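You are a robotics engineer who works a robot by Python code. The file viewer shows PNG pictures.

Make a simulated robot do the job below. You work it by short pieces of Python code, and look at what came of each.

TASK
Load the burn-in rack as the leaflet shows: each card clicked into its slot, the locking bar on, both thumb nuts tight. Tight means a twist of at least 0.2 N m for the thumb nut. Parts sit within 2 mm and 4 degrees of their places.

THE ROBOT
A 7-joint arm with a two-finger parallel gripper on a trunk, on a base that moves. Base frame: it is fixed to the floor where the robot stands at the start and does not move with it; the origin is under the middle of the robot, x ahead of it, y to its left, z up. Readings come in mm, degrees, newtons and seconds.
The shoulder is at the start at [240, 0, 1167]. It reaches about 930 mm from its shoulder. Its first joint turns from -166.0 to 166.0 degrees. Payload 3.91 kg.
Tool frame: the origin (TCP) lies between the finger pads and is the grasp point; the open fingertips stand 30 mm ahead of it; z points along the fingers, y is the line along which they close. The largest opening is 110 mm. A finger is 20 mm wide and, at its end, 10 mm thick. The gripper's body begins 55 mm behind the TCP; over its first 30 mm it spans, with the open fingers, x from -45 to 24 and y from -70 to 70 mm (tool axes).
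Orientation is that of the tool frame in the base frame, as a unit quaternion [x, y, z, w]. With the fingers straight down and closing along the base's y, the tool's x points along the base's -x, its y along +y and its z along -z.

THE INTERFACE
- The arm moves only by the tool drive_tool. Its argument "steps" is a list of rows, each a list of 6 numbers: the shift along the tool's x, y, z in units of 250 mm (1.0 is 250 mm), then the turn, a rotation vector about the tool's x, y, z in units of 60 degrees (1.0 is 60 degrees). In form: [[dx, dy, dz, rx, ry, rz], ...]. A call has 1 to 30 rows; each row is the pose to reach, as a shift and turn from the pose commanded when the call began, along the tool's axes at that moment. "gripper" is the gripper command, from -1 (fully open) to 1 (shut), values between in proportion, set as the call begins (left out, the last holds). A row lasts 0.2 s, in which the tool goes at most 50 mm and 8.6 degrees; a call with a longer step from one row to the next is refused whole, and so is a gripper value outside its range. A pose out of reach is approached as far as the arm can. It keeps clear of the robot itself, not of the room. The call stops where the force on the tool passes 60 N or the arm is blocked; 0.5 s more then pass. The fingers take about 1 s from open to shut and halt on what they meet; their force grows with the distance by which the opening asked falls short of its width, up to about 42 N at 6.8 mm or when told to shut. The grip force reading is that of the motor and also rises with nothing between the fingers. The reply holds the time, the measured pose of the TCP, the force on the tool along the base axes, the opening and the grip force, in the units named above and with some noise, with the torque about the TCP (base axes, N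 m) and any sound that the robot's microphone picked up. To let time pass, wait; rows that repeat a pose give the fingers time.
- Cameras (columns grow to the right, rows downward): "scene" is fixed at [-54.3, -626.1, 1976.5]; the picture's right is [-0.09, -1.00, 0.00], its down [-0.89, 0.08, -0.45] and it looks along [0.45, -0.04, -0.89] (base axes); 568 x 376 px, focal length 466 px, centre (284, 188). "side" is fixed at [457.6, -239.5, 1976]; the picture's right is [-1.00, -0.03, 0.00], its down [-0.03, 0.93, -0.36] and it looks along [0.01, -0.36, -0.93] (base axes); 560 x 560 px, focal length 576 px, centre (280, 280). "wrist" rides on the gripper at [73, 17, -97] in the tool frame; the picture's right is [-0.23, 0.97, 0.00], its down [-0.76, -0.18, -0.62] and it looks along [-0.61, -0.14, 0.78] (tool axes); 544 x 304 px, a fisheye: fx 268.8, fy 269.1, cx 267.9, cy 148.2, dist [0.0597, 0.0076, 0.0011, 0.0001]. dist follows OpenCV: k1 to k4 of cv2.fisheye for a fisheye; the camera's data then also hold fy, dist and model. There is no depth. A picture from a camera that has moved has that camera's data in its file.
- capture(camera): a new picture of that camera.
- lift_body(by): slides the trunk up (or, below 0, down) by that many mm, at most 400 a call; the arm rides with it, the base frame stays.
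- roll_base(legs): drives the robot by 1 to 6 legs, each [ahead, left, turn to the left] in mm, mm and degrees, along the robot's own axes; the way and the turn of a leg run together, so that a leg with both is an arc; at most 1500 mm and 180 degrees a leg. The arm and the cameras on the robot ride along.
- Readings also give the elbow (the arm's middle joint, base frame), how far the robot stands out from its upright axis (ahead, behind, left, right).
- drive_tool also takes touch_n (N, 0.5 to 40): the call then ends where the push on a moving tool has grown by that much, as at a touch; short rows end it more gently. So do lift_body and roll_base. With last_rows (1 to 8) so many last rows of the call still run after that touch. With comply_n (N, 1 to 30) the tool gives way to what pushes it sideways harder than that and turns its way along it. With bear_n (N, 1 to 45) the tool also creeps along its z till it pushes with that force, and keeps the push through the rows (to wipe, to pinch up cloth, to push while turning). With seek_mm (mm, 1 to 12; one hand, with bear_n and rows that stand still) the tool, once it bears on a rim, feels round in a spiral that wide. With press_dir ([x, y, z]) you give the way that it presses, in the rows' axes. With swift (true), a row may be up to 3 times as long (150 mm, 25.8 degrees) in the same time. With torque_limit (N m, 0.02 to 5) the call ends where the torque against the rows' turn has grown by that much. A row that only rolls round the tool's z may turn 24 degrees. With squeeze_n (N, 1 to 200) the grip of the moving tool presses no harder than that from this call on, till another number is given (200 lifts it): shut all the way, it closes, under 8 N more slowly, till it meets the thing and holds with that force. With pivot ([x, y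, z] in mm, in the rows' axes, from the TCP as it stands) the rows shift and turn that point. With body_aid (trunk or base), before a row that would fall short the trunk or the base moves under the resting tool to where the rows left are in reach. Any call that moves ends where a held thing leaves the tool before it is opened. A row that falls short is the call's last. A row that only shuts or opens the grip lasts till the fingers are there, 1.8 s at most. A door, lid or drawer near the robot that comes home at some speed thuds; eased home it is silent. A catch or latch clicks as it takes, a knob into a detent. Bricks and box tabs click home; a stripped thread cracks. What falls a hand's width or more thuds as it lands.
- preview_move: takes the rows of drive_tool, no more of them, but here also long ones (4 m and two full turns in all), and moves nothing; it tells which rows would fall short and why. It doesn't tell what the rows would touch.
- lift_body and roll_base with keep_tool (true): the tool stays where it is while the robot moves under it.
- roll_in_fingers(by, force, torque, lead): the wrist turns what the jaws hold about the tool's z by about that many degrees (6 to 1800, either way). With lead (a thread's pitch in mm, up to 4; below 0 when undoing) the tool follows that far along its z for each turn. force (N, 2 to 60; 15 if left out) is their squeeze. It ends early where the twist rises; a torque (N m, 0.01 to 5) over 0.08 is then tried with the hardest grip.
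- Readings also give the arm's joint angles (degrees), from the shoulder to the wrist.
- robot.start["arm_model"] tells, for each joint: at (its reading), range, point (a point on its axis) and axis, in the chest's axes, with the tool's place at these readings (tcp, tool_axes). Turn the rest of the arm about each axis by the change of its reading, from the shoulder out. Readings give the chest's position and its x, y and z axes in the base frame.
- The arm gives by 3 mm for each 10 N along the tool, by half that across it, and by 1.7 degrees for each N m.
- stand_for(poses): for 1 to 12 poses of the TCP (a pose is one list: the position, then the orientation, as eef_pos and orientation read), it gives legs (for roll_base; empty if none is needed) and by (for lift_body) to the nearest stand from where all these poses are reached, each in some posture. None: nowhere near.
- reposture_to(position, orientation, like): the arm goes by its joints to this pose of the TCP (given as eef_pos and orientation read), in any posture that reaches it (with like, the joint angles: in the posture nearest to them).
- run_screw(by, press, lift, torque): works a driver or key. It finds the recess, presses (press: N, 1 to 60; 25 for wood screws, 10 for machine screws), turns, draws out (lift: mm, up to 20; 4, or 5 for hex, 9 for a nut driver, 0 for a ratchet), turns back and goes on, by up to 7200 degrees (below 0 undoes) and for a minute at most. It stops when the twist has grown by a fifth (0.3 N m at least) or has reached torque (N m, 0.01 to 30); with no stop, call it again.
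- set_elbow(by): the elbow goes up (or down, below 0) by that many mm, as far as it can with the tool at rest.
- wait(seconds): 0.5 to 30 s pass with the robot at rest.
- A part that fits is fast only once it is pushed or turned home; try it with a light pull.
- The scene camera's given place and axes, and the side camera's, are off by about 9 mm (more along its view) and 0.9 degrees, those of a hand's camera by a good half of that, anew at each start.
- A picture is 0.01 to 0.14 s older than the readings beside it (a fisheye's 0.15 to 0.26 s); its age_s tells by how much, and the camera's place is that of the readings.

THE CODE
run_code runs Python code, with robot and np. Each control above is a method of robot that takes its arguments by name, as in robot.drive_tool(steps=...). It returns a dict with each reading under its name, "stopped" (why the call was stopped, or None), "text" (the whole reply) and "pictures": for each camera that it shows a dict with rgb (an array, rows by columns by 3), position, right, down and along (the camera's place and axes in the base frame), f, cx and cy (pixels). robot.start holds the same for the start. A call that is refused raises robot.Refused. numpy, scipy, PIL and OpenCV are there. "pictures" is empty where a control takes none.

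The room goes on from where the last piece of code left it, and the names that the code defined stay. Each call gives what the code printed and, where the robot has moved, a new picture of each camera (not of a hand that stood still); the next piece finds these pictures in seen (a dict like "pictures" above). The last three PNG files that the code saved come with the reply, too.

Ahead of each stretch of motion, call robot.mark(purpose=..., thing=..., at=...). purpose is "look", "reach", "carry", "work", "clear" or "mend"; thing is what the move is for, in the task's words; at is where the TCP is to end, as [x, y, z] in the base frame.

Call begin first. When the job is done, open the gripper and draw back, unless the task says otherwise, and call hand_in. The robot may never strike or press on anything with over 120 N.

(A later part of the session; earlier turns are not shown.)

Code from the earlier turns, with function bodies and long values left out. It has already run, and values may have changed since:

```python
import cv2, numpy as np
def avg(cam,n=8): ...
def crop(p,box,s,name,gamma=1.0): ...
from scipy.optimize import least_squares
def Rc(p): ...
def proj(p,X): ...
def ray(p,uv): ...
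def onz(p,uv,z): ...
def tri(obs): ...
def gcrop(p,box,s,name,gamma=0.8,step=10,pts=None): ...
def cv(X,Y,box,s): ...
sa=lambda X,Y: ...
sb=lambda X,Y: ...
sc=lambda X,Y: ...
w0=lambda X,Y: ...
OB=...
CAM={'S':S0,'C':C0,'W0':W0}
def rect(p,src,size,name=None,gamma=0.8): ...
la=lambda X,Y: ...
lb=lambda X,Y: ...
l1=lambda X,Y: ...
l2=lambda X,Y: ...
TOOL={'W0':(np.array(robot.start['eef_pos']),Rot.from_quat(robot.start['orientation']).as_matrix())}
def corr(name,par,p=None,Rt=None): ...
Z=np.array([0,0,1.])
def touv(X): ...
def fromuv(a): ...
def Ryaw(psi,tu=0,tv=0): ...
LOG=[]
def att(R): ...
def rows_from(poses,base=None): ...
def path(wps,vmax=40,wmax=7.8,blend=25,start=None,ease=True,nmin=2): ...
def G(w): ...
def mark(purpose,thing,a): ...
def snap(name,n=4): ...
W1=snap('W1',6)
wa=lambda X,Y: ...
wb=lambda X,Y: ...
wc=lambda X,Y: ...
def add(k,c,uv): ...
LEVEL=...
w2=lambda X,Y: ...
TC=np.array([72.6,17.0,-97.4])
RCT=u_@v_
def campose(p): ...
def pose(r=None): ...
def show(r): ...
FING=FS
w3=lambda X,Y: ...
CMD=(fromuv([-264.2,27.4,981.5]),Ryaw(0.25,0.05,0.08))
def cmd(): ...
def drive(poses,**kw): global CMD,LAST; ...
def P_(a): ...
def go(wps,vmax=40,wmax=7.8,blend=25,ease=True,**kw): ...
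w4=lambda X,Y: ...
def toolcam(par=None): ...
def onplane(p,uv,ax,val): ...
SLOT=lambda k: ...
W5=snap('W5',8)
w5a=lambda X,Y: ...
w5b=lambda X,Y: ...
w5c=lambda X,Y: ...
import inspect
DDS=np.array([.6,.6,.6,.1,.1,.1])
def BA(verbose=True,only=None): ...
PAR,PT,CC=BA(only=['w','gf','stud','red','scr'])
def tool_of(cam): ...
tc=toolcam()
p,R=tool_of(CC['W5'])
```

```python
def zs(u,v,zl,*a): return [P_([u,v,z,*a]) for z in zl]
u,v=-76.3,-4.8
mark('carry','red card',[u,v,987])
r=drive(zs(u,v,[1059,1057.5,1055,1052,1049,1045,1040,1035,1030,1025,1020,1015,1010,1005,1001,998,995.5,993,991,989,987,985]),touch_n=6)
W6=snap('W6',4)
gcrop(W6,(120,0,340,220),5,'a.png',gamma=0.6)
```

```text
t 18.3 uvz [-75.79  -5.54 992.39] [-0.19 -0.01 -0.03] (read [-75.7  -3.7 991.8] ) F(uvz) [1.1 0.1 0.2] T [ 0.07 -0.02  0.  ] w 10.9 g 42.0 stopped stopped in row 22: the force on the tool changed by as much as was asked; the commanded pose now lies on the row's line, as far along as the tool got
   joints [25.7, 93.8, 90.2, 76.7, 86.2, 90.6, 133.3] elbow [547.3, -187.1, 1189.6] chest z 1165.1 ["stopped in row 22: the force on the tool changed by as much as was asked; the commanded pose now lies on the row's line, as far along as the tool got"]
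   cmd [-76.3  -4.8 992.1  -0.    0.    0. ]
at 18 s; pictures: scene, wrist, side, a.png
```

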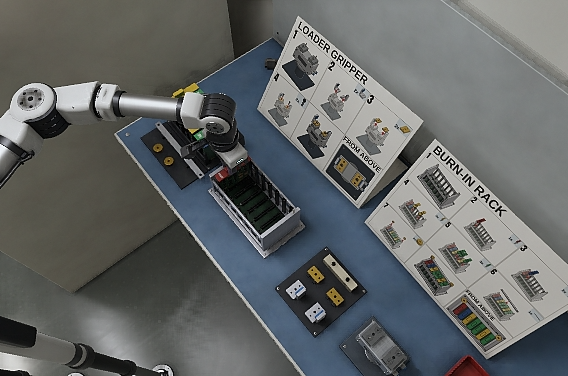

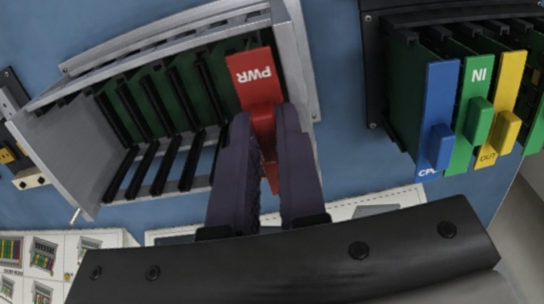

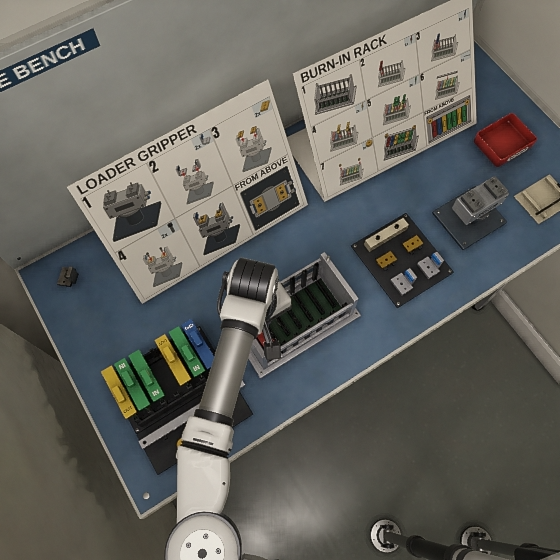

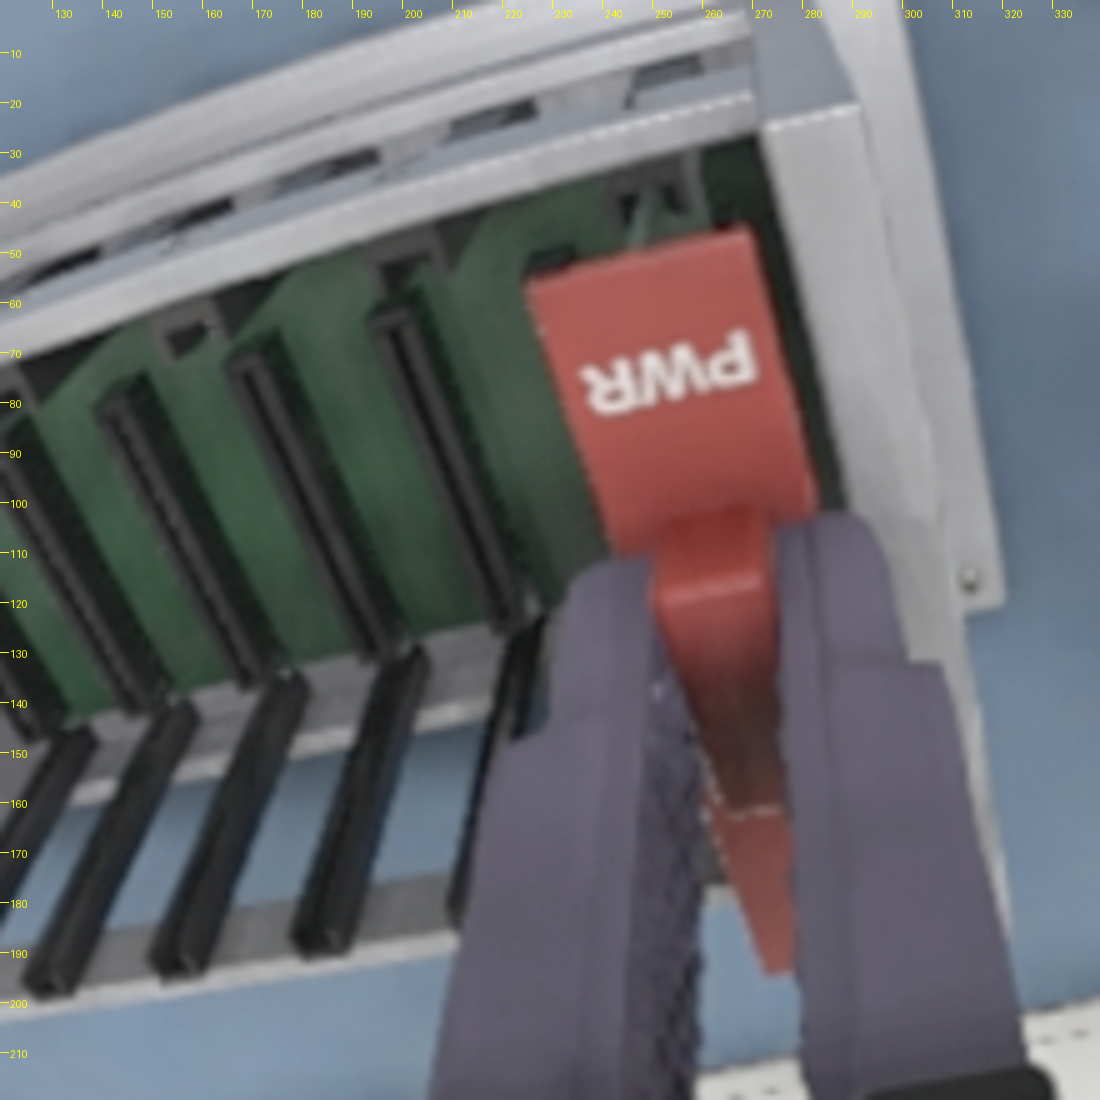

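```python
mark('work','red card',[u,v,986])
r=drive(zs(u,v,np.arange(990.5,975.5,-1.5)),touch_n=30)
print(r['text'])
W7=snap('W7',4)
gcrop(W7,(120,0,340,220),5,'a.png',gamma=0.6)
```

```text
t 20.6 uvz [-76.2  -5.1 985.5] [-0.08  0.25  0.05] (read [-74.7  -6.1 986.6] ) F(uvz) [-0.5 -1.8 17.6] T [ 0.04  0.13 -0.02] w 10.9 g 41.8 stopped None
   joints [25.7, 93.3, 90.7, 76.9, 86.8, 90.0, 133.1] elbow [547.8, -188.6, 1187.2] chest z 1166.8 ['heard: snap']
   cmd [-76.3  -4.8 977.   -0.    0.    0. ]
t: 20.6
eef_pos: [503.2, -545.8, 986.6]
orientation: [0.467, 0.884, 0.0, 0.003]
wrist_force: [-0.6, 1.8, 17.6]
wrist_torque: [0.04, -0.13, -0.02]
gripper_width: 10.9
grasp_force: 41.8
joint angles: [25.7, 93.3, 90.7, 76.9, 86.8, 90.0, 133.1]
elbow: [547.8, -188.6, 1187.2]
joints allow a turn about the tool's z of: [30.0, -320.0]
trunk travel left (down, up): [-681.0, 1.0]
robot x, y, heading: [-0.9, 2.9, 0.0]
stands out: [611.0, 340.0, 340.0, 598.0]
chest position: [140.0, 0.9, 1166.8]
chest axes: [[1.0, 0.0, 0.0009], [0.0, 1.0, -0.0011], [-0.0009, 0.0011, 1.0]]
heard: snap
at 21 s; pictures: scene, wrist, side, a.png
```

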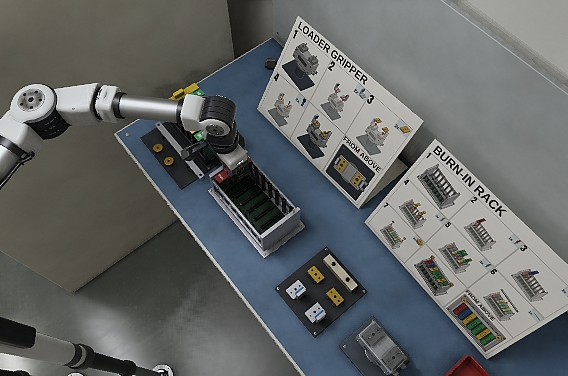

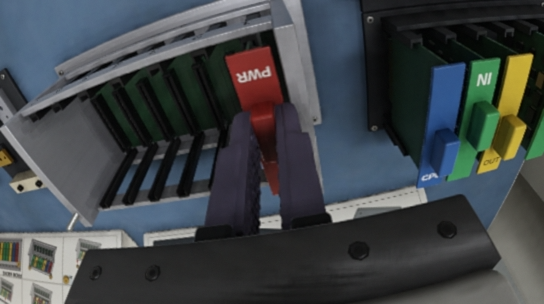

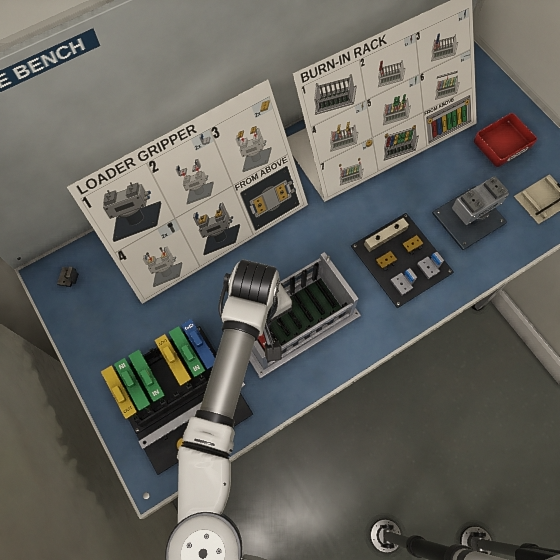

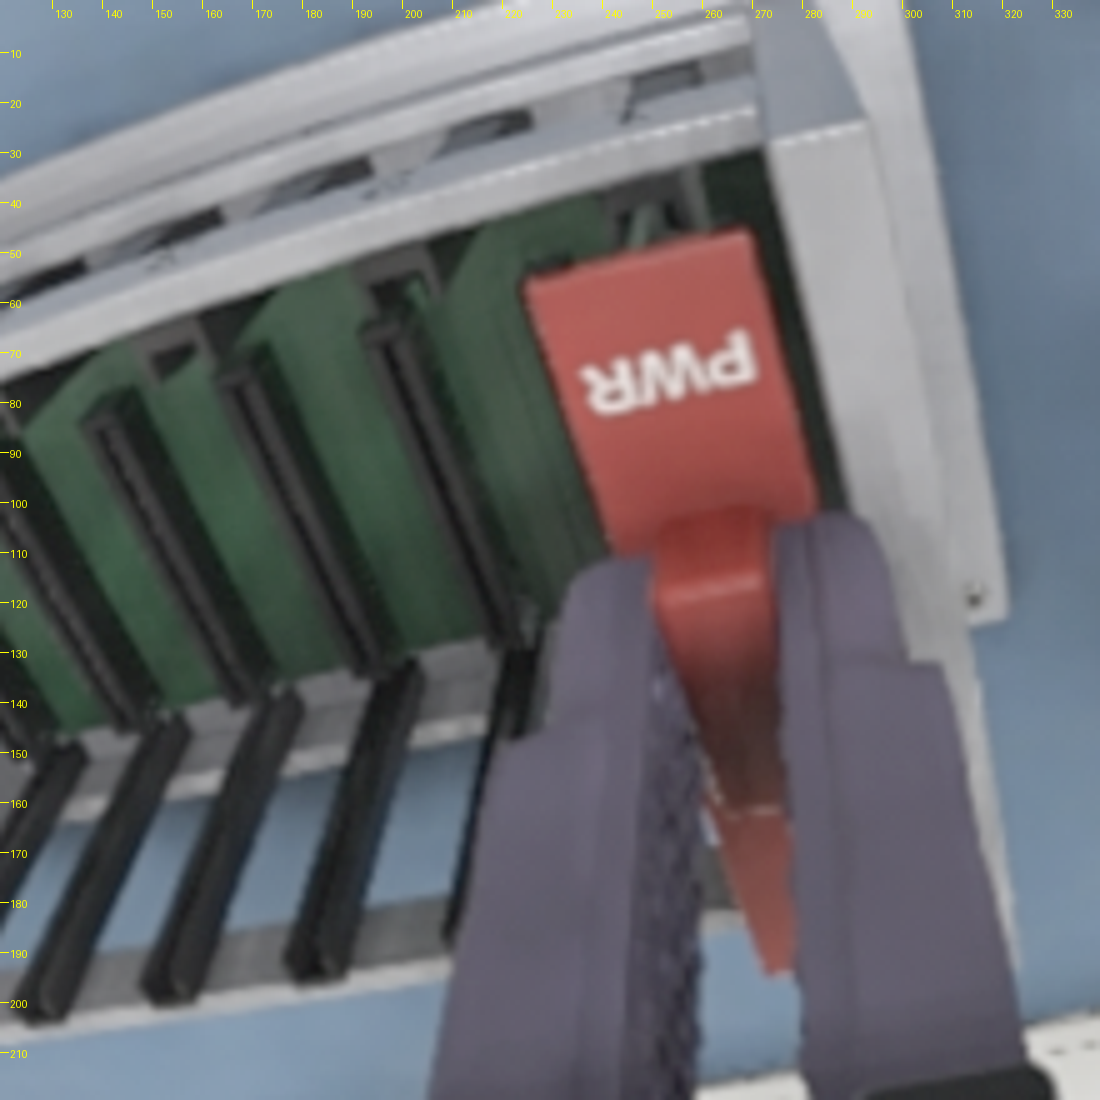

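```python
for nm,s,c in [('BL',(142,303.5),(257.5,109)),('TL',(67.5,186),(298,16.5)),('TR',(270,79.5),(424,123)),('BR',(307.5,205),(358.5,208))]:
    X,e=tri([(CC['S'],np.array(s)),(CC['C'],np.array(c))]); print(nm,touv(X).round(0),e)
print(touv(PT['blueFR']), touv(onz(CC['W2'],w2(143,250),951.5)), touv(onz(CC['W2'],w2(262,750),951.5)), [touv(onz(CC['W2'],w2(*a),967.4)).round(1) for a in [(140,555),(193,538),(208,690)]])
print('g6',[touv(PT[k]).round(1) for k in ['g6hFR','g6hFL','g6hBR']])
for k in ['y5FR','y5FL','y5BL','g3FR','g3FL','g3BL','g2FR','g2BR','y1BR','yelFL','yelBL','y1hFR']: print(k,touv(PT[k]).round(1))
ps=path([[u,v,1030,0],[-130,20,1050,90],[-183.3,42.3,1045,180],[-183.3,42.3,1015,180]],start=P_([u,v,988]),blend=[15,40,15],wmax=8.4)
print(len(ps)); print(robot.preview_move(steps=rows_from(ps,CMD))['text'])
```

```text
BL [-238.  204.  852.] [array([-0.3, -0.5]), array([-0.3,  0.3])]
TL [-239.  351. 1115.] [array([0.2, 0.4]), array([ 0.2, -0.2])]
TR [ 182.  360. 1111.] [array([-0.1, -0.2]), array([-0.1,  0.2])]
BR [181. 211. 854.] [array([-0.5, -0.8]), array([-0.6,  0.6])]
[-172.1796695   -15.6322035   951.50191908] [-194.38170566  -15.70198646  951.5       ] [-171.35106544   84.10467589  951.5       ] [array([-178.7,   27.5,  967.4]), array([-189. ,   27. ,  967.4]), array([-177.5,   56.3,  967.4])]
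g6 [array([-204.2,   11.5,  967.4]), array([-215.2,   11.8,  967.4]), array([-203.5,   40.6,  967.6])]
y5FR [-227.   -15.9  951.6]
y5FL [-249.5  -16.   951.8]
y5BL [-248.6   84.5  951.8]
g3FR [-282.5  -16.   951.5]
g3FL [-304.7  -15.6  951.7]
g3BL [-304.2   84.6  951.6]
g2FR [-311.9  -15.8  951.5]
g2BR [-311.9   84.6  951.7]
y1BR [-338.6   84.7  951.6]
yelFL [-360.4  -15.6  951.7]
yelBL [-360.4   84.9  951.6]
y1hFR [-343.9   12.1  967.3]
25
every row is in reach
at 21 s; pictures: scene, wrist, side
```

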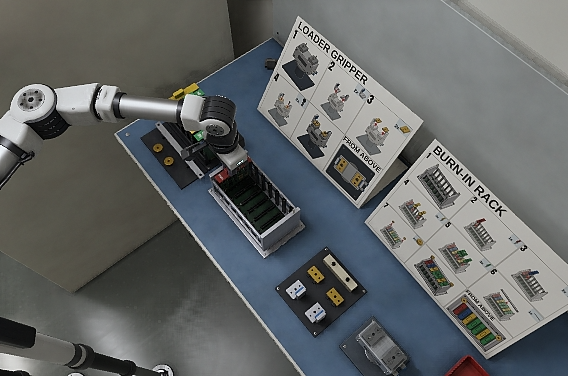

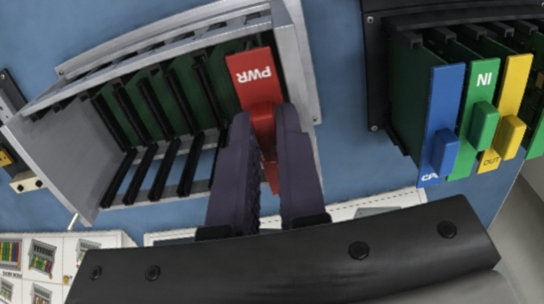

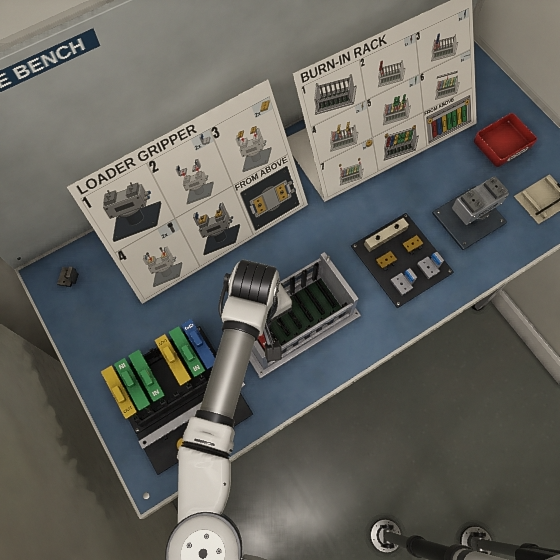

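```python
def release(u,v,zseat,thing,w=17):
    mark('clear',thing,[u,v,1015])
    drive(zs(u,v,[zseat-3,zseat+0.7]))
    return [CMD]*4
hold=release(u,v,986,'red card')
ps=path([[u,v,1030,0],[-130,20,1050,90],[-183.3,42.3,1045,180],[-183.3,42.3,1012,180]],start=CMD,blend=[15,40,15],wmax=8.4)
r=drive(hold[:3]+ps[:1],gripper=G(17))
mark('reach','blue card',[-183.3,42.3,1012])
r=drive(ps[1:])
W8=snap('W8',6); TOOL['W8']=campose(W8)
p=corr('W8',PAR)
gcrop(W8,(70,0,330,240),5,'a.png',gamma=0.7,pts=proj(p,[PT[k] for k in PT]))
gcrop(W8,(300,0,544,240),5,'b.png',gamma=0.7,pts=proj(p,[PT[k] for k in PT]))
```

```text
t 21.2 uvz [-76.19  -5.02 985.59] [-0.05  0.24  0.05] (read [-74.7  -6.1 986.5] ) F(uvz) [ 2.2 -0.9  0.5] T [ 0.23 -0.09  0.08] w 10.9 g 41.9 stopped None
   joints [25.5, 93.5, 90.6, 77.2, 86.7, 90.0, 132.9] elbow [548.4, -187.6, 1186.1] chest z 1165.9 []
   cmd [-76.3  -4.8 986.7  -0.    0.    0. ]
t 23.0 uvz [ -77.6    -5.78 1004.72] [ 0.01  0.24 -0.05] (read [ -77.2   -5.5 1003.9] ) F(uvz) [-0.4 -0.2 -0.5] T [-0.   -0.02  0.02] w 16.8 g 0.0 stopped None
   joints [25.3, 94.9, 89.6, 77.2, 85.6, 91.3, 133.1] elbow [548.4, -184.3, 1195.7] chest z 1166.1 []
   cmd [ -76.3    -4.8  1006.04   -0.      0.      0.  ]
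t 28.1 uvz [-184.14   42.28 1012.72] [-179.91   -0.08    0.07] (read [-182.7   41.7 1010.9] ) F(uvz) [-0.8  0.8 -0.2] T [ 0.    0.04 -0.04] w 16.8 g 0.1 stopped None
   joints [22.4, 99.4, 96.7, 63.6, 78.6, 88.2, -29.7] elbow [555.7, -168.9, 1223.2] chest z 1166.2 []
   cmd [-183.3   42.3 1012.   180.     0.     0. ]
at 28 s; pictures: scene, wrist, side, a.png, b.png
```

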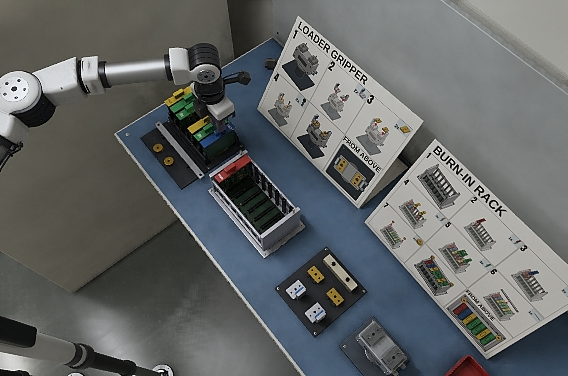

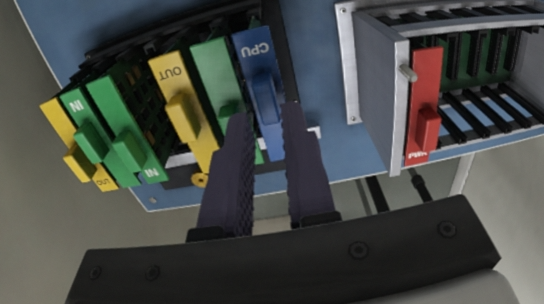

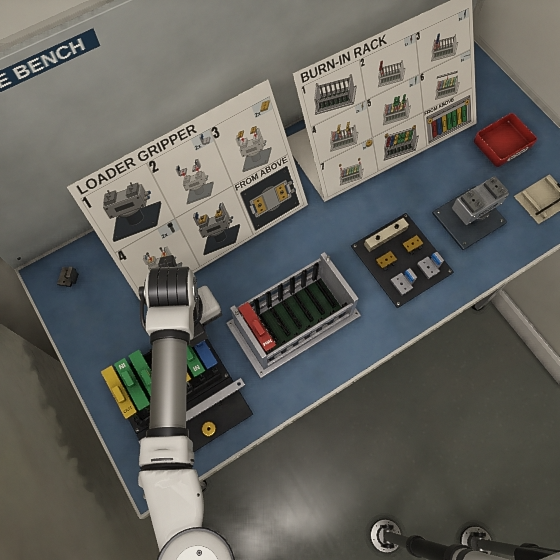

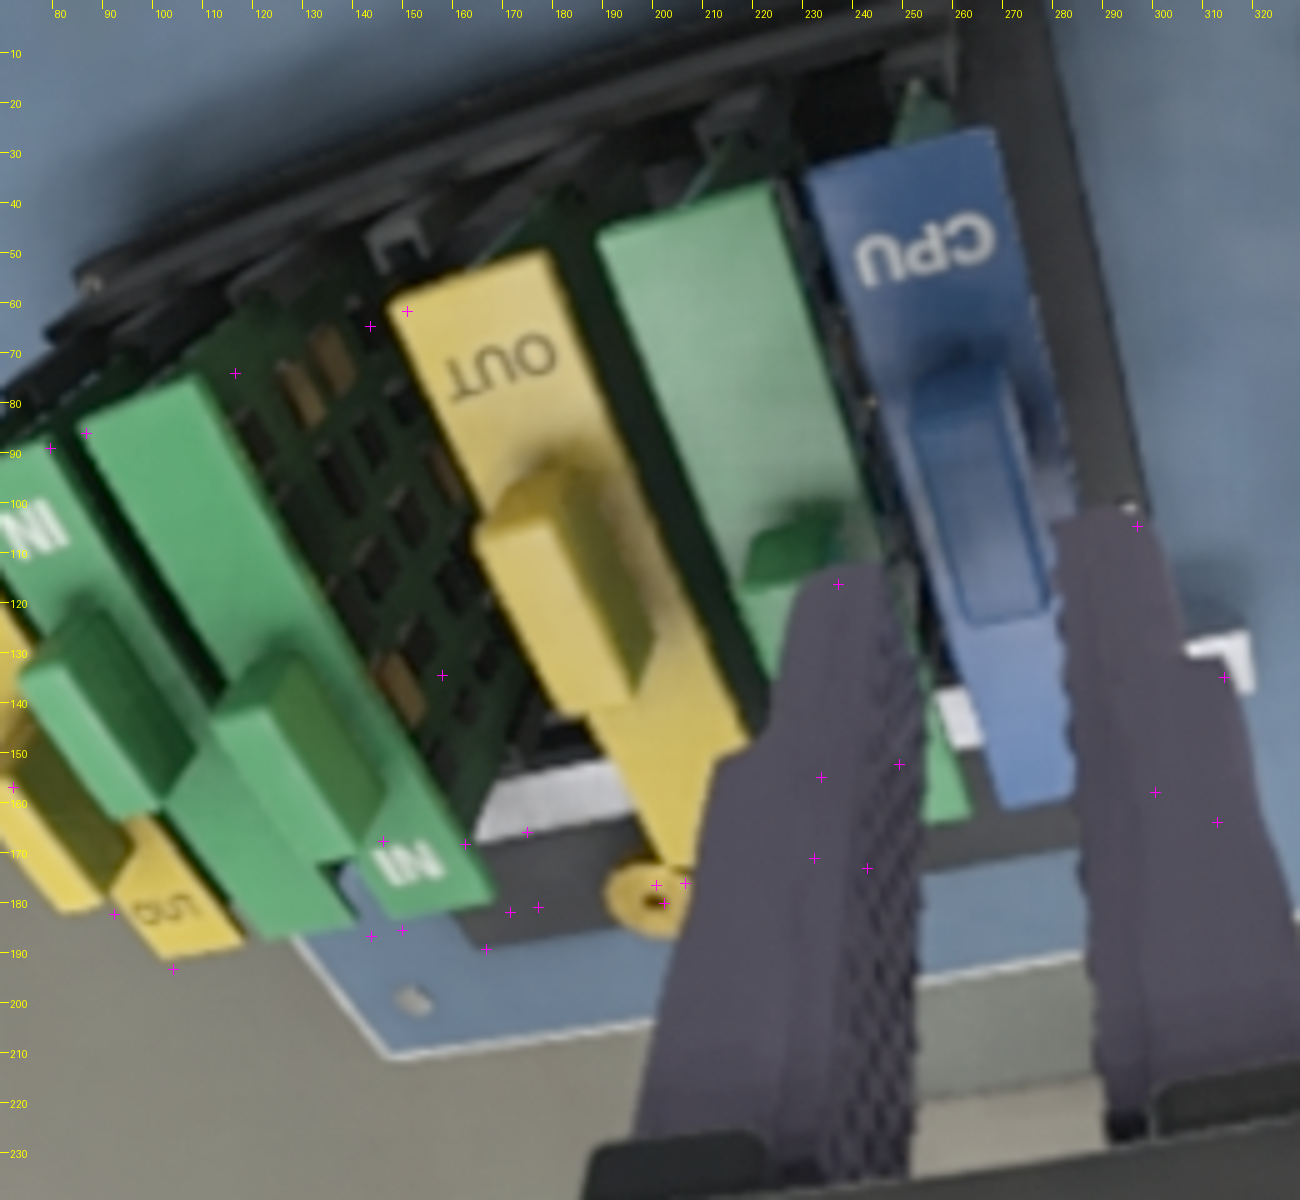

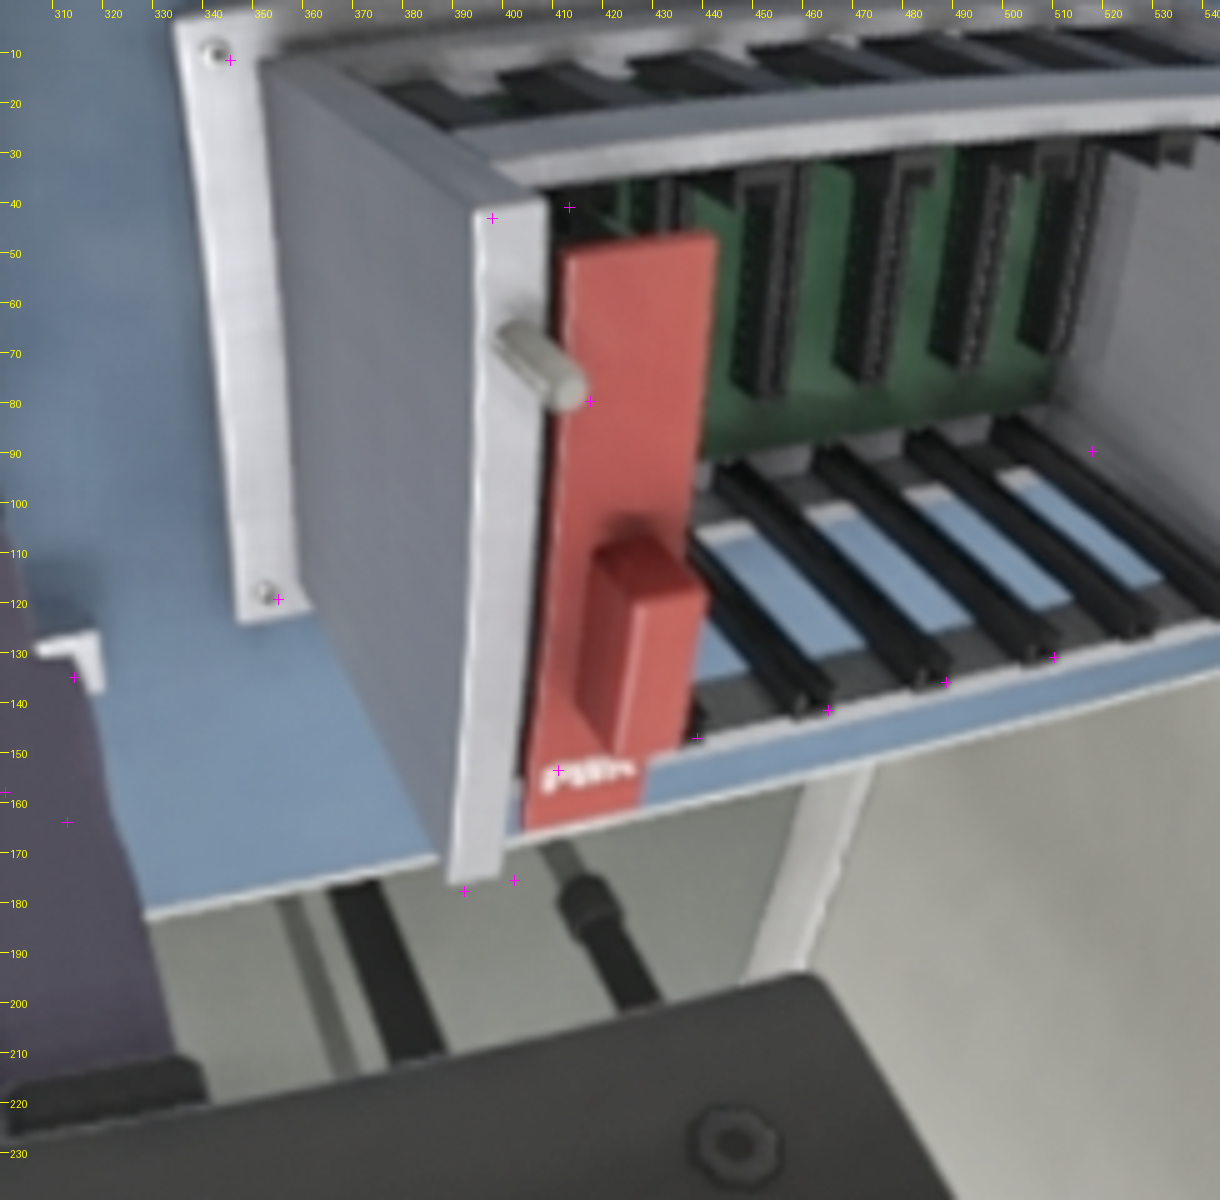

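```python
w8a=lambda X,Y:cv(X,Y,(70,0),5); w8b=lambda X,Y:cv(X,Y,(300,0),5)
for k,xy in {'scrBL':(215,54),'scrFL':(266,594),'wLbl':(473,208),'wLbr':(546,198),'wLfl':(446,885),'wLfr':(501,877),'studL':(567,389)}.items(): add(k,'W8',w8b(*xy))
for k,xy in {'mscrFR':(1129,508),'y5BL':(386,299),'g3BL':(76,425),'g3FR':(497,898),'g3FL':(393,921),'yelFL':(163,962),'g2FR':(360,922),'nut1':(655,901),'blueFL':(1003,811),'blueBR':(994,127),'r1BL':None}.items():
    if xy: add(k,'W8',w8a(*xy))
add('blueFL','W2',w2(143,250)); add('blueFL','W1',wc(475,186)); add('blueBR','W2',w2(262,750)); add('blueBR','S',sb(671,62)); LEVEL[5]+=['blueFL','blueBR']
PAR,PT,CC=BA(only=['w','gf','stud','blue','scr','nut','bar'])
for c in ['W1','W2','W3','W5','W8']:
    p,R=tool_of(CC[c]); print(c,touv(p).round(2),att(R).round(2))
def card_in_tool(FR,FL,BR,L=100.2):
    tc=toolcam(); z=30.
    for i in range(8):
        a=onplane(tc,FR,2,z); c=onplane(tc,BR,2,z); z=tc['position'][2]+(z-tc['position'][2])*L/np.linalg.norm(a-c)
    a,b,c=[onplane(tc,q,2,z) for q in (FR,FL,BR)]
    print('corners',a.round(2),b.round(2),c.round(2),'centre',((b+c)/2).round(2),'yaw',np.degrees(np.arctan2((a-c)[1],(a-c)[0])).round(2))
    return a,b,c
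card_in_tool(w4(328,284),w4(551,223),w4(568,976))
card_in_tool(w8a(806,172),w8a(994,127),w8a(1003,811))
for xy in [(565,249),(717,231),(522,833),(640,808)]: print([touv(onz(CC['W8'],w8b(*xy),z)).round(1) for z in (955,956.5)])
```

```text
par [-1.99 -5.86 12.62 -0.19 -0.03  0.08 -3.88 -0.44 -1.02 -0.25  0.38  0.03  0.11 -5.45 -0.41  0.18  0.04  0.71]
sd  [3.58 3.59 2.26 0.19 0.18 0.14 3.71 4.06 4.34 0.21 0.22 0.16 0.3  0.65 0.61 0.1  0.1  0.11]
finger [-0.59  0.88 -0.68] [[0.2, -0.5], [-0.6, 0.6], [0.2, -0.2], [0.3, -0.0]]
dd {'W0': [-0.3, 0.39, -0.1, -0.03, -0.04, -0.05], 'W1': [0.36, -0.8, -0.16, 0.12, -0.12, 0.14], 'W2': [0.07, 0.99, -1.64, -0.08, 0.04, -0.03], 'W3': [0.04, -1.39, 1.08, 0.02, 0.02, 0.03], 'W5': [0.5, -0.25, 1.14, 0.04, 0.13, 0.0], 'W8': [1.31, 0.35, -0.7, -0.04, 0.08, -0.01]}
nut1 uvz [-302.7  -94.5  869.1] {}
nut2 uvz [-248.2  -94.7  869.1] {}
barL uvz [-361.9  -52.4  874.4] {}
barR uvz [-155.8  -53.4  874.5] {}
scrFR uvz [123.7 -55.2 859.6] {}
scrFL uvz [-106.8  -54.4  859.6] {}
wLfl uvz [-99.5 -52.5 956.1] {}
wRfr uvz [116.2 -53.  956.2] {}
wRbr uvz [115.8  62.6 956.2] {}
wLbl uvz [-99.6  62.9 956.2] {}
blueFR uvz [-172.6  -15.   951. ] {'C': (0.6, -0.7)}
wRfl uvz [106.1 -53.  956.1] {}
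wLfr uvz [-90.1 -52.4 956.4] {}
wLbr uvz [-89.6  62.8 956.1] {}
studR uvz [111.   45.2 972.9] {'C': (0.1, 1.4)}
studL uvz [-94.7  45.5 972.8] {}
scrBL uvz [-106.6   64.7  859.5] {}
wRbl uvz [106.5  62.6 956.2] {}
gf1 uvz [-75.7 -45.3 939.5] {}
gf2 uvz [-47.6 -44.9 939.5] {}
gf3 uvz [-19.2 -45.  939.5] {}
gf4 uvz [  8.7 -45.  939.5] {}
gf5 uvz [ 36.8 -45.1 939.5] {}
blueFL uvz [-194.6  -15.2  951.1] {'W8': (-0.6, -0.2)}
blueBR uvz [-171.6   85.   951. ] {'S': (0.6, -0.1)}
W1 [ -61.18  -15.39 1103.65] [-0.19 -0.27  0.08]
W2 [-260.35   24.62 1031.58] [-0.11  0.01 -0.22]
W3 [-264.36   26.47  980.75] [0.4  0.11 0.28]
W5 [ -73.94   -2.38 1058.05] [ 0.06 -0.07  0.02]
W8 [-182.68   42.02 1013.56] [-179.85   -0.14    0.03]
corners [ 40.46 -10.85  30.29] [40.93 11.26 30.29] [-59.74 -10.5   30.29] centre [-9.4   0.38 30.29] yaw -0.2
corners [ 43.54 -10.81  61.79] [43.19 11.45 61.79] [-56.65 -11.43  61.79] centre [-6.73  0.01 61.79] yaw 0.36
[array([-86.5,  55.4, 955. ]), array([-87.3,  56. , 956.5])]
[array([-64.3,  55. , 955. ]), array([-65.2,  55.7, 956.5])]
[array([-86.4, -45. , 955. ]), array([-87.1, -43.3, 956.5])]
[array([-64.2, -45.2, 955. ]), array([-65.2, -43.5, 956.5])]
at 28 s; pictures: none, as the robot has not moved
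```

```python
SLOT=lambda k:8.5+28*(k-4)
def pick(u,v,z,psi,thing):
    mark('reach',thing,[u,v,z])
    z0=cmd()[2]
    zl=list(np.linspace(z0,z+4,6)[1:])+[z+2,z+0.7,z]
    r=drive(zs(u,v,zl,psi),touch_n=4)
    if r['stopped']: print('TOUCHED EARLY'); return False
    r=drive([CMD],gripper=1)
    return 10<r['gripper_width']<12 and r['grasp_force']>35
def carry(k,thing,du=0,dv=0,psi_end=0):
    c=cmd(); u,v,psi=c[0],c[1],c[3]
    if psi<-90: psi+=360
    ut,vt=SLOT(k)+du,-3.6+dv
    mark('carry',thing,[ut,vt,1060])
    up=zs(u,v,[c[2]+3,c[2]+10,c[2]+24,c[2]+46,c[2]+72],psi)
    rest=path([[u,v,1112,psi],[ut,vt,1112,psi_end],[ut,vt,1061,psi_end]],start=up[-1],blend=[16,16],wmax=8.5,vmax=36,ease=False)[:-1]+zs(ut,vt,[1067,1061],psi_end)
    ps=up+rest
    print(len(ps),[np.r_[touv(p),att(R)[0]].round(0).tolist() for p,R in ps])
    return ps
ok=pick(-183.3,43.9,981.7,180,'blue card'); print(ok)
if ok: ps=carry(2,'blue card')
```

```text
t 30.1 uvz [-183.53   43.26  982.43] [-179.94    0.05   -0.01] (read [-183.9   43.5  982. ] ) F(uvz) [ 0.4  0.1 -0.2] T [ 0.02 -0.03  0.01] w 16.8 g 0.1 stopped None
   joints [22.6, 97.1, 98.1, 63.5, 80.0, 86.0, -29.6] elbow [555.7, -170.3, 1206.6] chest z 1166.2 []
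   cmd [-183.3   43.9  981.7  180.     0.     0. ]
t 30.9 uvz [-182.97   43.28  982.42] [-179.98    0.04   -0.08] (read [-183.4   43.5  982. ] ) F(uvz) [ 1.2 -0.4 -1.5] T [ 0.02 -0.02 -0.01] w 10.7 g 41.9 stopped None
   joints [22.6, 97.1, 98.1, 63.5, 80.0, 86.0, -29.6] elbow [555.7, -170.3, 1206.6] chest z 1166.2 ['mean force: [-0.24, 0.13, -0.17]']
   cmd [-183.3   43.9  981.7  180.     0.     0. ]
True
30 [[-183.0, 44.0, 985.0, 180.0], [-183.0, 44.0, 992.0, 180.0], [-183.0, 44.0, 1006.0, 180.0], [-183.0, 44.0, 1028.0, 180.0], [-183.0, 44.0, 1054.0, 180.0], [-183.0, 44.0, 1089.0, 180.0], [-179.0, 42.0, 1109.0, 174.0], [-172.0, 40.0, 1112.0, 166.0], [-166.0, 38.0, 1112.0, 157.0], [-160.0, 36.0, 1112.0, 149.0], [-154.0, 34.0, 1112.0, 141.0], [-147.0, 31.0, 1112.0, 132.0], [-141.0, 29.0, 1112.0, 124.0], [-135.0, 27.0, 1112.0, 116.0], [-129.0, 25.0, 1112.0, 107.0], [-122.0, 23.0, 1112.0, 99.0], [-116.0, 20.0, 1112.0, 91.0], [-110.0, 18.0, 1112.0, 83.0], [-104.0, 16.0, 1112.0, 74.0], [-97.0, 14.0, 1112.0, 66.0], [-91.0, 12.0, 1112.0, 58.0], [-85.0, 9.0, 1112.0, 49.0], [-78.0, 7.0, 1112.0, 41.0], [-72.0, 5.0, 1112.0, 33.0], [-66.0, 3.0, 1112.0, 24.0], [-60.0, 1.0, 1112.0, 16.0], [-53.0, -2.0, 1110.0, 8.0], [-48.0, -4.0, 1096.0, 0.0], [-47.0, -4.0, 1067.0, -0.0], [-47.0, -4.0, 1061.0, -0.0]]
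at 31 s; pictures: scene, wrist, side
```

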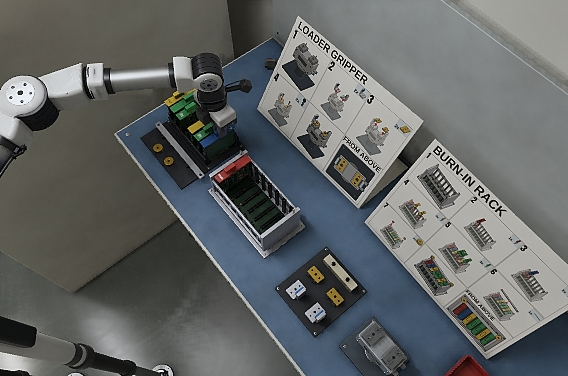

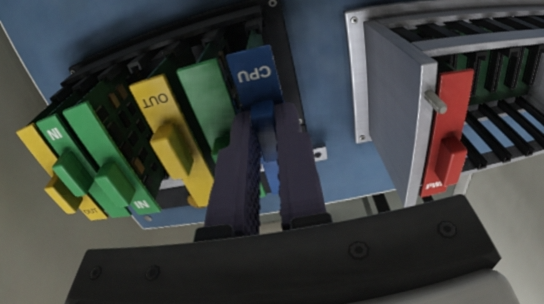

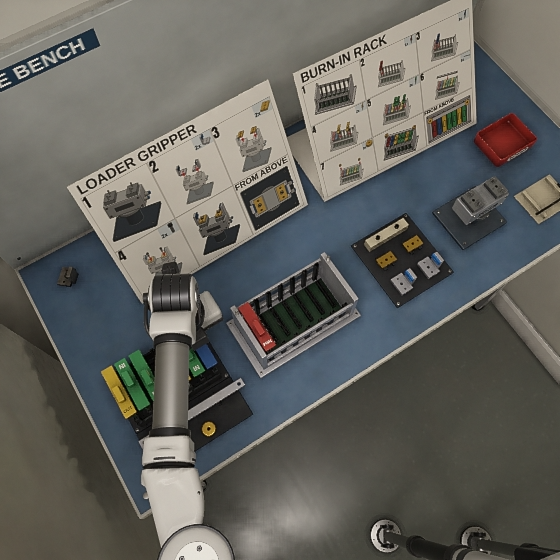

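```python
ps[-2]=P_([SLOT(2),-3.6,1073,0])
r=drive(ps)
W9=snap('W9',8); TOOL['W9']=campose(W9)
p=corr('W9',PAR)
gcrop(W9,(150,0,370,200),6,'a.png',gamma=0.6,pts=proj(p,[PT[k] for k in PT]))
gcrop(W9,(200,0,300,70),12,'b.png',gamma=0.5)
```

```text
t 37.3 uvz [ -46.85   -1.38 1059.01] [ 0.13  0.08 -0.03] (read [ -45.5   -2.5 1059.2] ) F(uvz) [ 0.1 -0.4 -0.2] T [-0.   -0.02 -0.01] w 10.6 g 42.2 stopped None
   joints [30.0, 98.4, 86.1, 72.7, 83.2, 96.2, 132.2] elbow [529.7, -210.0, 1220.4] chest z 1166.2 []
   cmd [ -47.5   -3.6 1061.    -0.     0.     0. ]
at 37 s; pictures: scene, wrist, side, a.png, b.png
```

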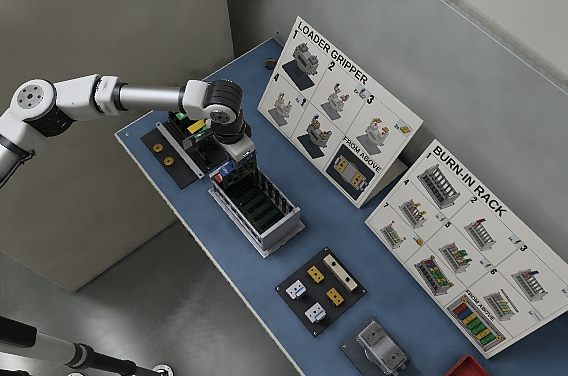

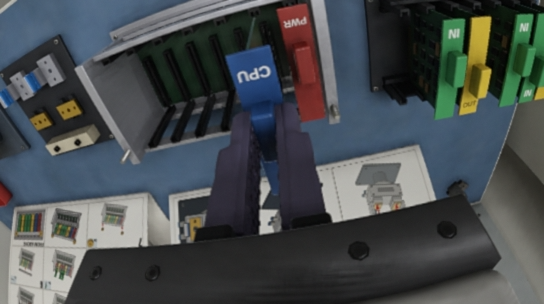

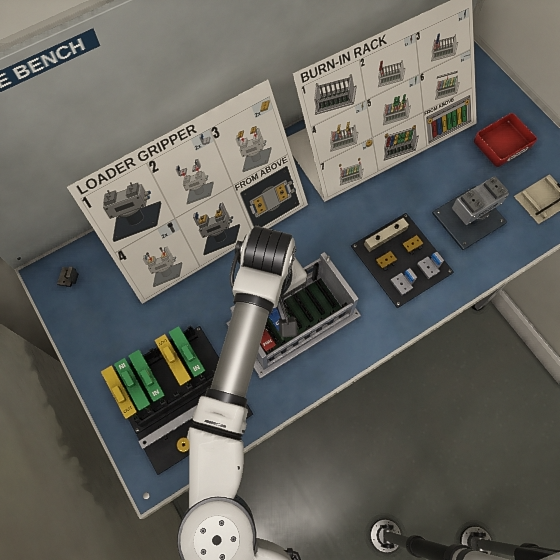

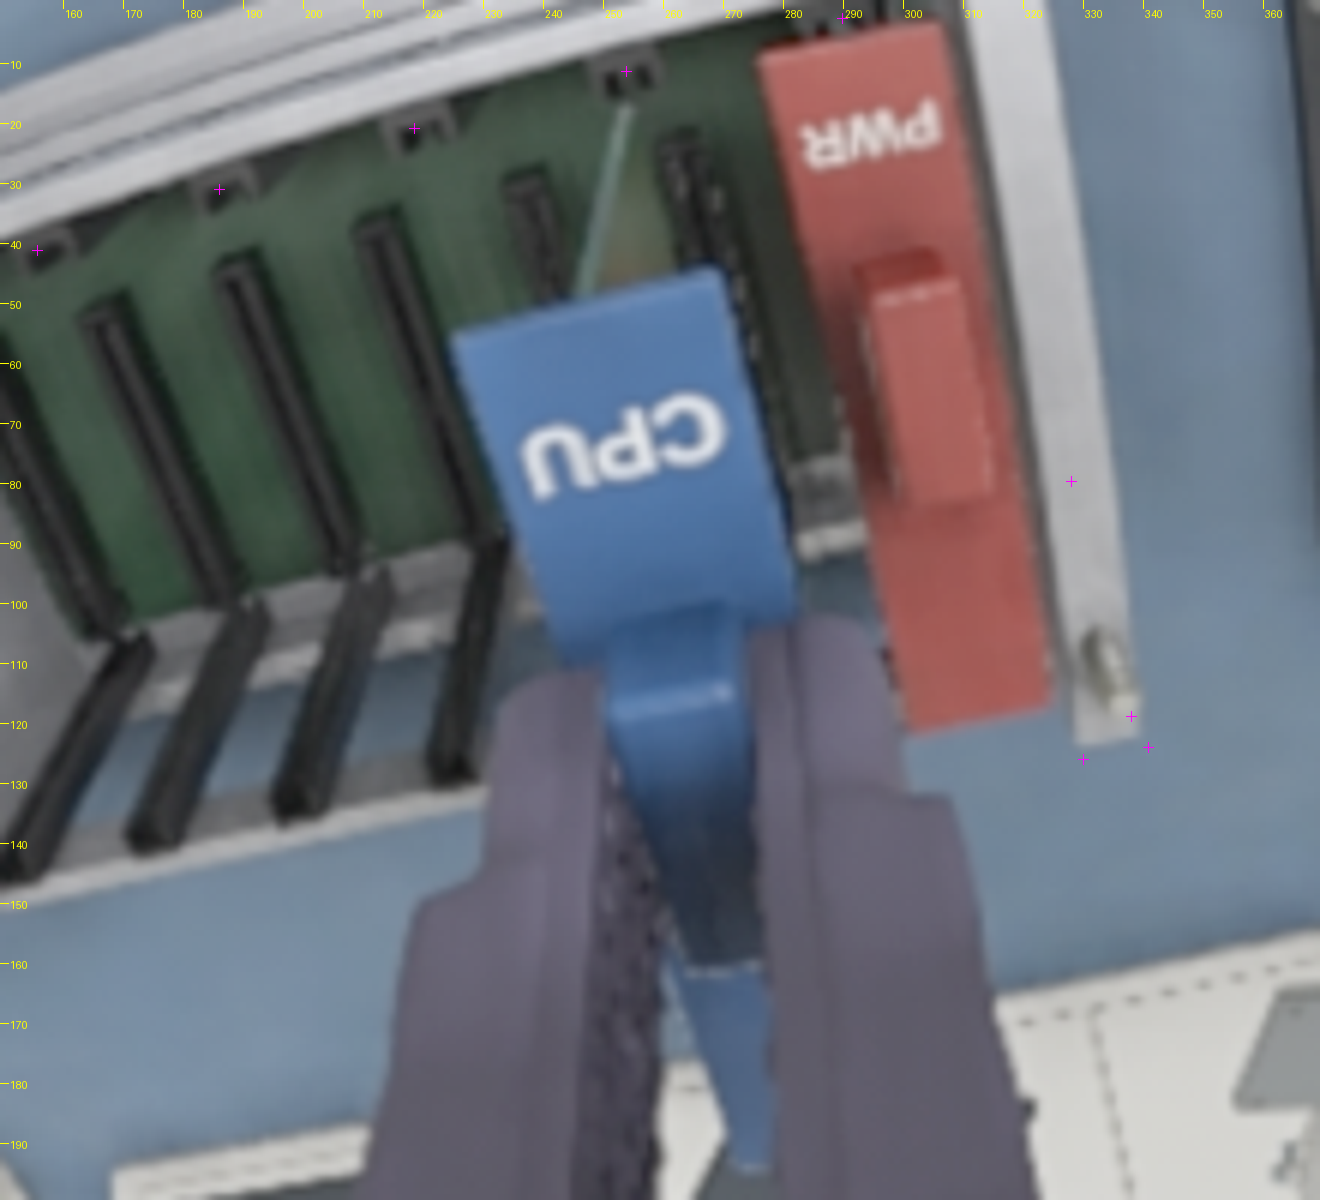

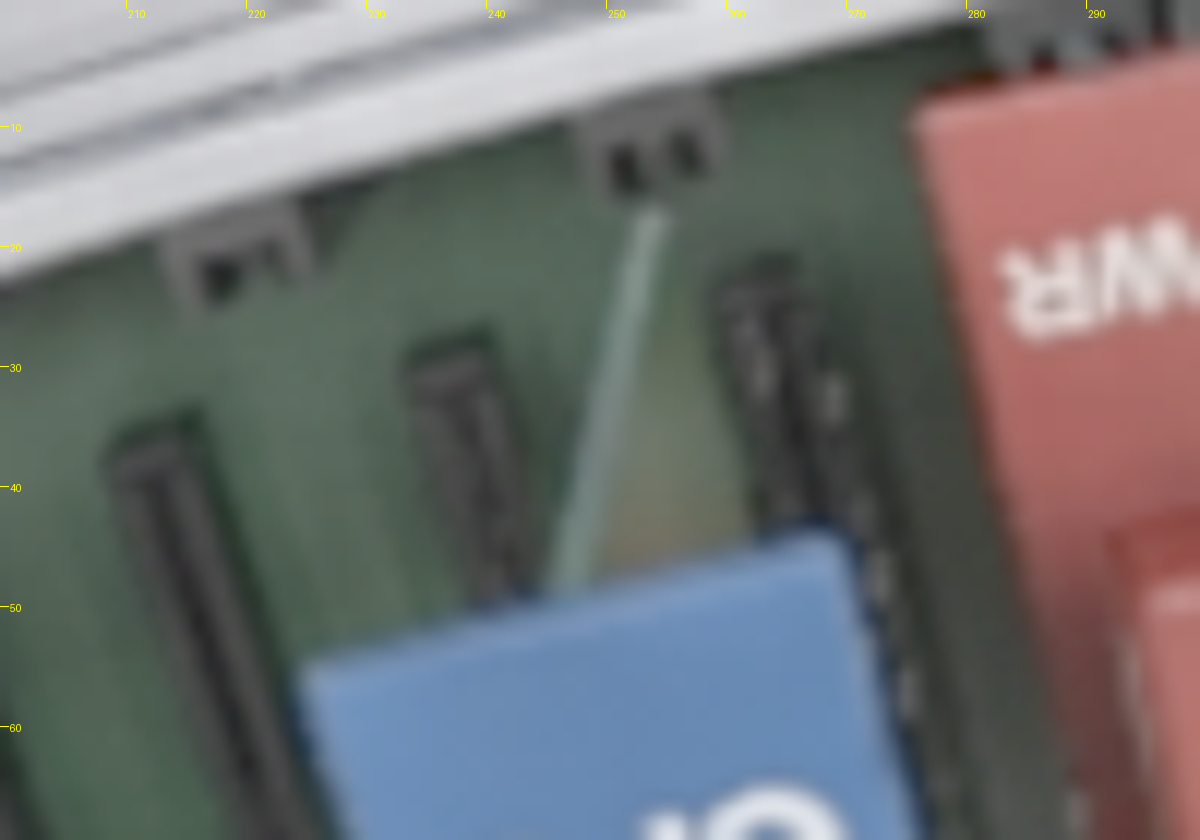

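```python
def offset(name,g,c,zc=113.8,ztcp=None):
    cam=corr(name,PAR); p,R=tool_of(cam)
    if ztcp is not None: cam['position']=cam['position']+Z*(ztcp-p[2]); p,R=tool_of(cam)
    a=touv(onz(cam,w5b(*g),939.5)); q=onplane(toolcam(),w5b(*c),2,zc); b=touv(p+R@q)
    print('guide',a.round(2),'corner',b.round(2),'in tool',q.round(2),'offset',(a-b).round(2)); return (a-b)[:2]
offset('W5',(672,152),(652,208),113,1058)
d=offset('W9',(651,133),(654,210),113.5,1059.3)
def insert(u,v,thing,psi=0):
    mark('carry',thing,[u,v,992])
    r=drive(zs(u,v,[1060,1058,1055.5,1052.5,1049,1045,1040,1035,1030,1025,1020,1015,1010,1005,1001,998,995.5,993,991,989,987],psi),touch_n=6)
    z=cmd()[2]
    if z>995: print('STOPPED HIGH'); return False
    mark('work',thing,[u,v,986])
    r=drive(zs(u,v,np.linspace(z-1.5,977,8),psi),touch_n=30)
    return 'snap' in r['text'] or 'snap' in LOG[-2]['text']
u,v=cmd()[:2]+d*np.array([1,0.9])
print(u,v)
if np.abs(d).max()<4:
    ok=insert(u,v,'blue card'); print(ok)
    W10=snap('W10',4); gcrop(W10,(150,0,390,220),5,'a.png',gamma=0.6)
```

```text
guide [-75.08 -46.16 939.5 ] corner [-73.4  -43.91 945.04] in tool [ 40.79   0.28 113.  ] offset [-1.68 -2.25 -5.54]
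guide [-47.59 -45.58 939.5 ] corner [-47.03 -41.77 945.74] in tool [ 40.55   0.33 113.5 ] offset [-0.56 -3.82 -6.24]
-48.06124475259211 -7.036292548480576
t 41.0 uvz [ -49.29   -6.77 1005.69] [ 0.12  0.4  -0.27] (read [ -48.1   -4.9 1004.1] ) F(uvz) [ 0.9  3.8 -2. ] T [ 0.25 -0.05 -0.08] w 10.6 g 41.8 stopped stopped in row 16: the force on the tool changed by as much as was asked; the commanded pose now lies on the row's line, as far along as the tool got
   joints [28.5, 94.5, 89.0, 76.2, 86.1, 91.6, 130.8] elbow [540.2, -202.3, 1193.3] chest z 1166.1 ["stopped in row 16: the force on the tool changed by as much as was asked; the commanded pose now lies on the row's line, as far along as the tool got"]
   cmd [ -48.06   -7.04 1004.9    -0.      0.      0.  ]
STOPPED HIGH
False
at 41 s; pictures: scene, wrist, side, a.png
```

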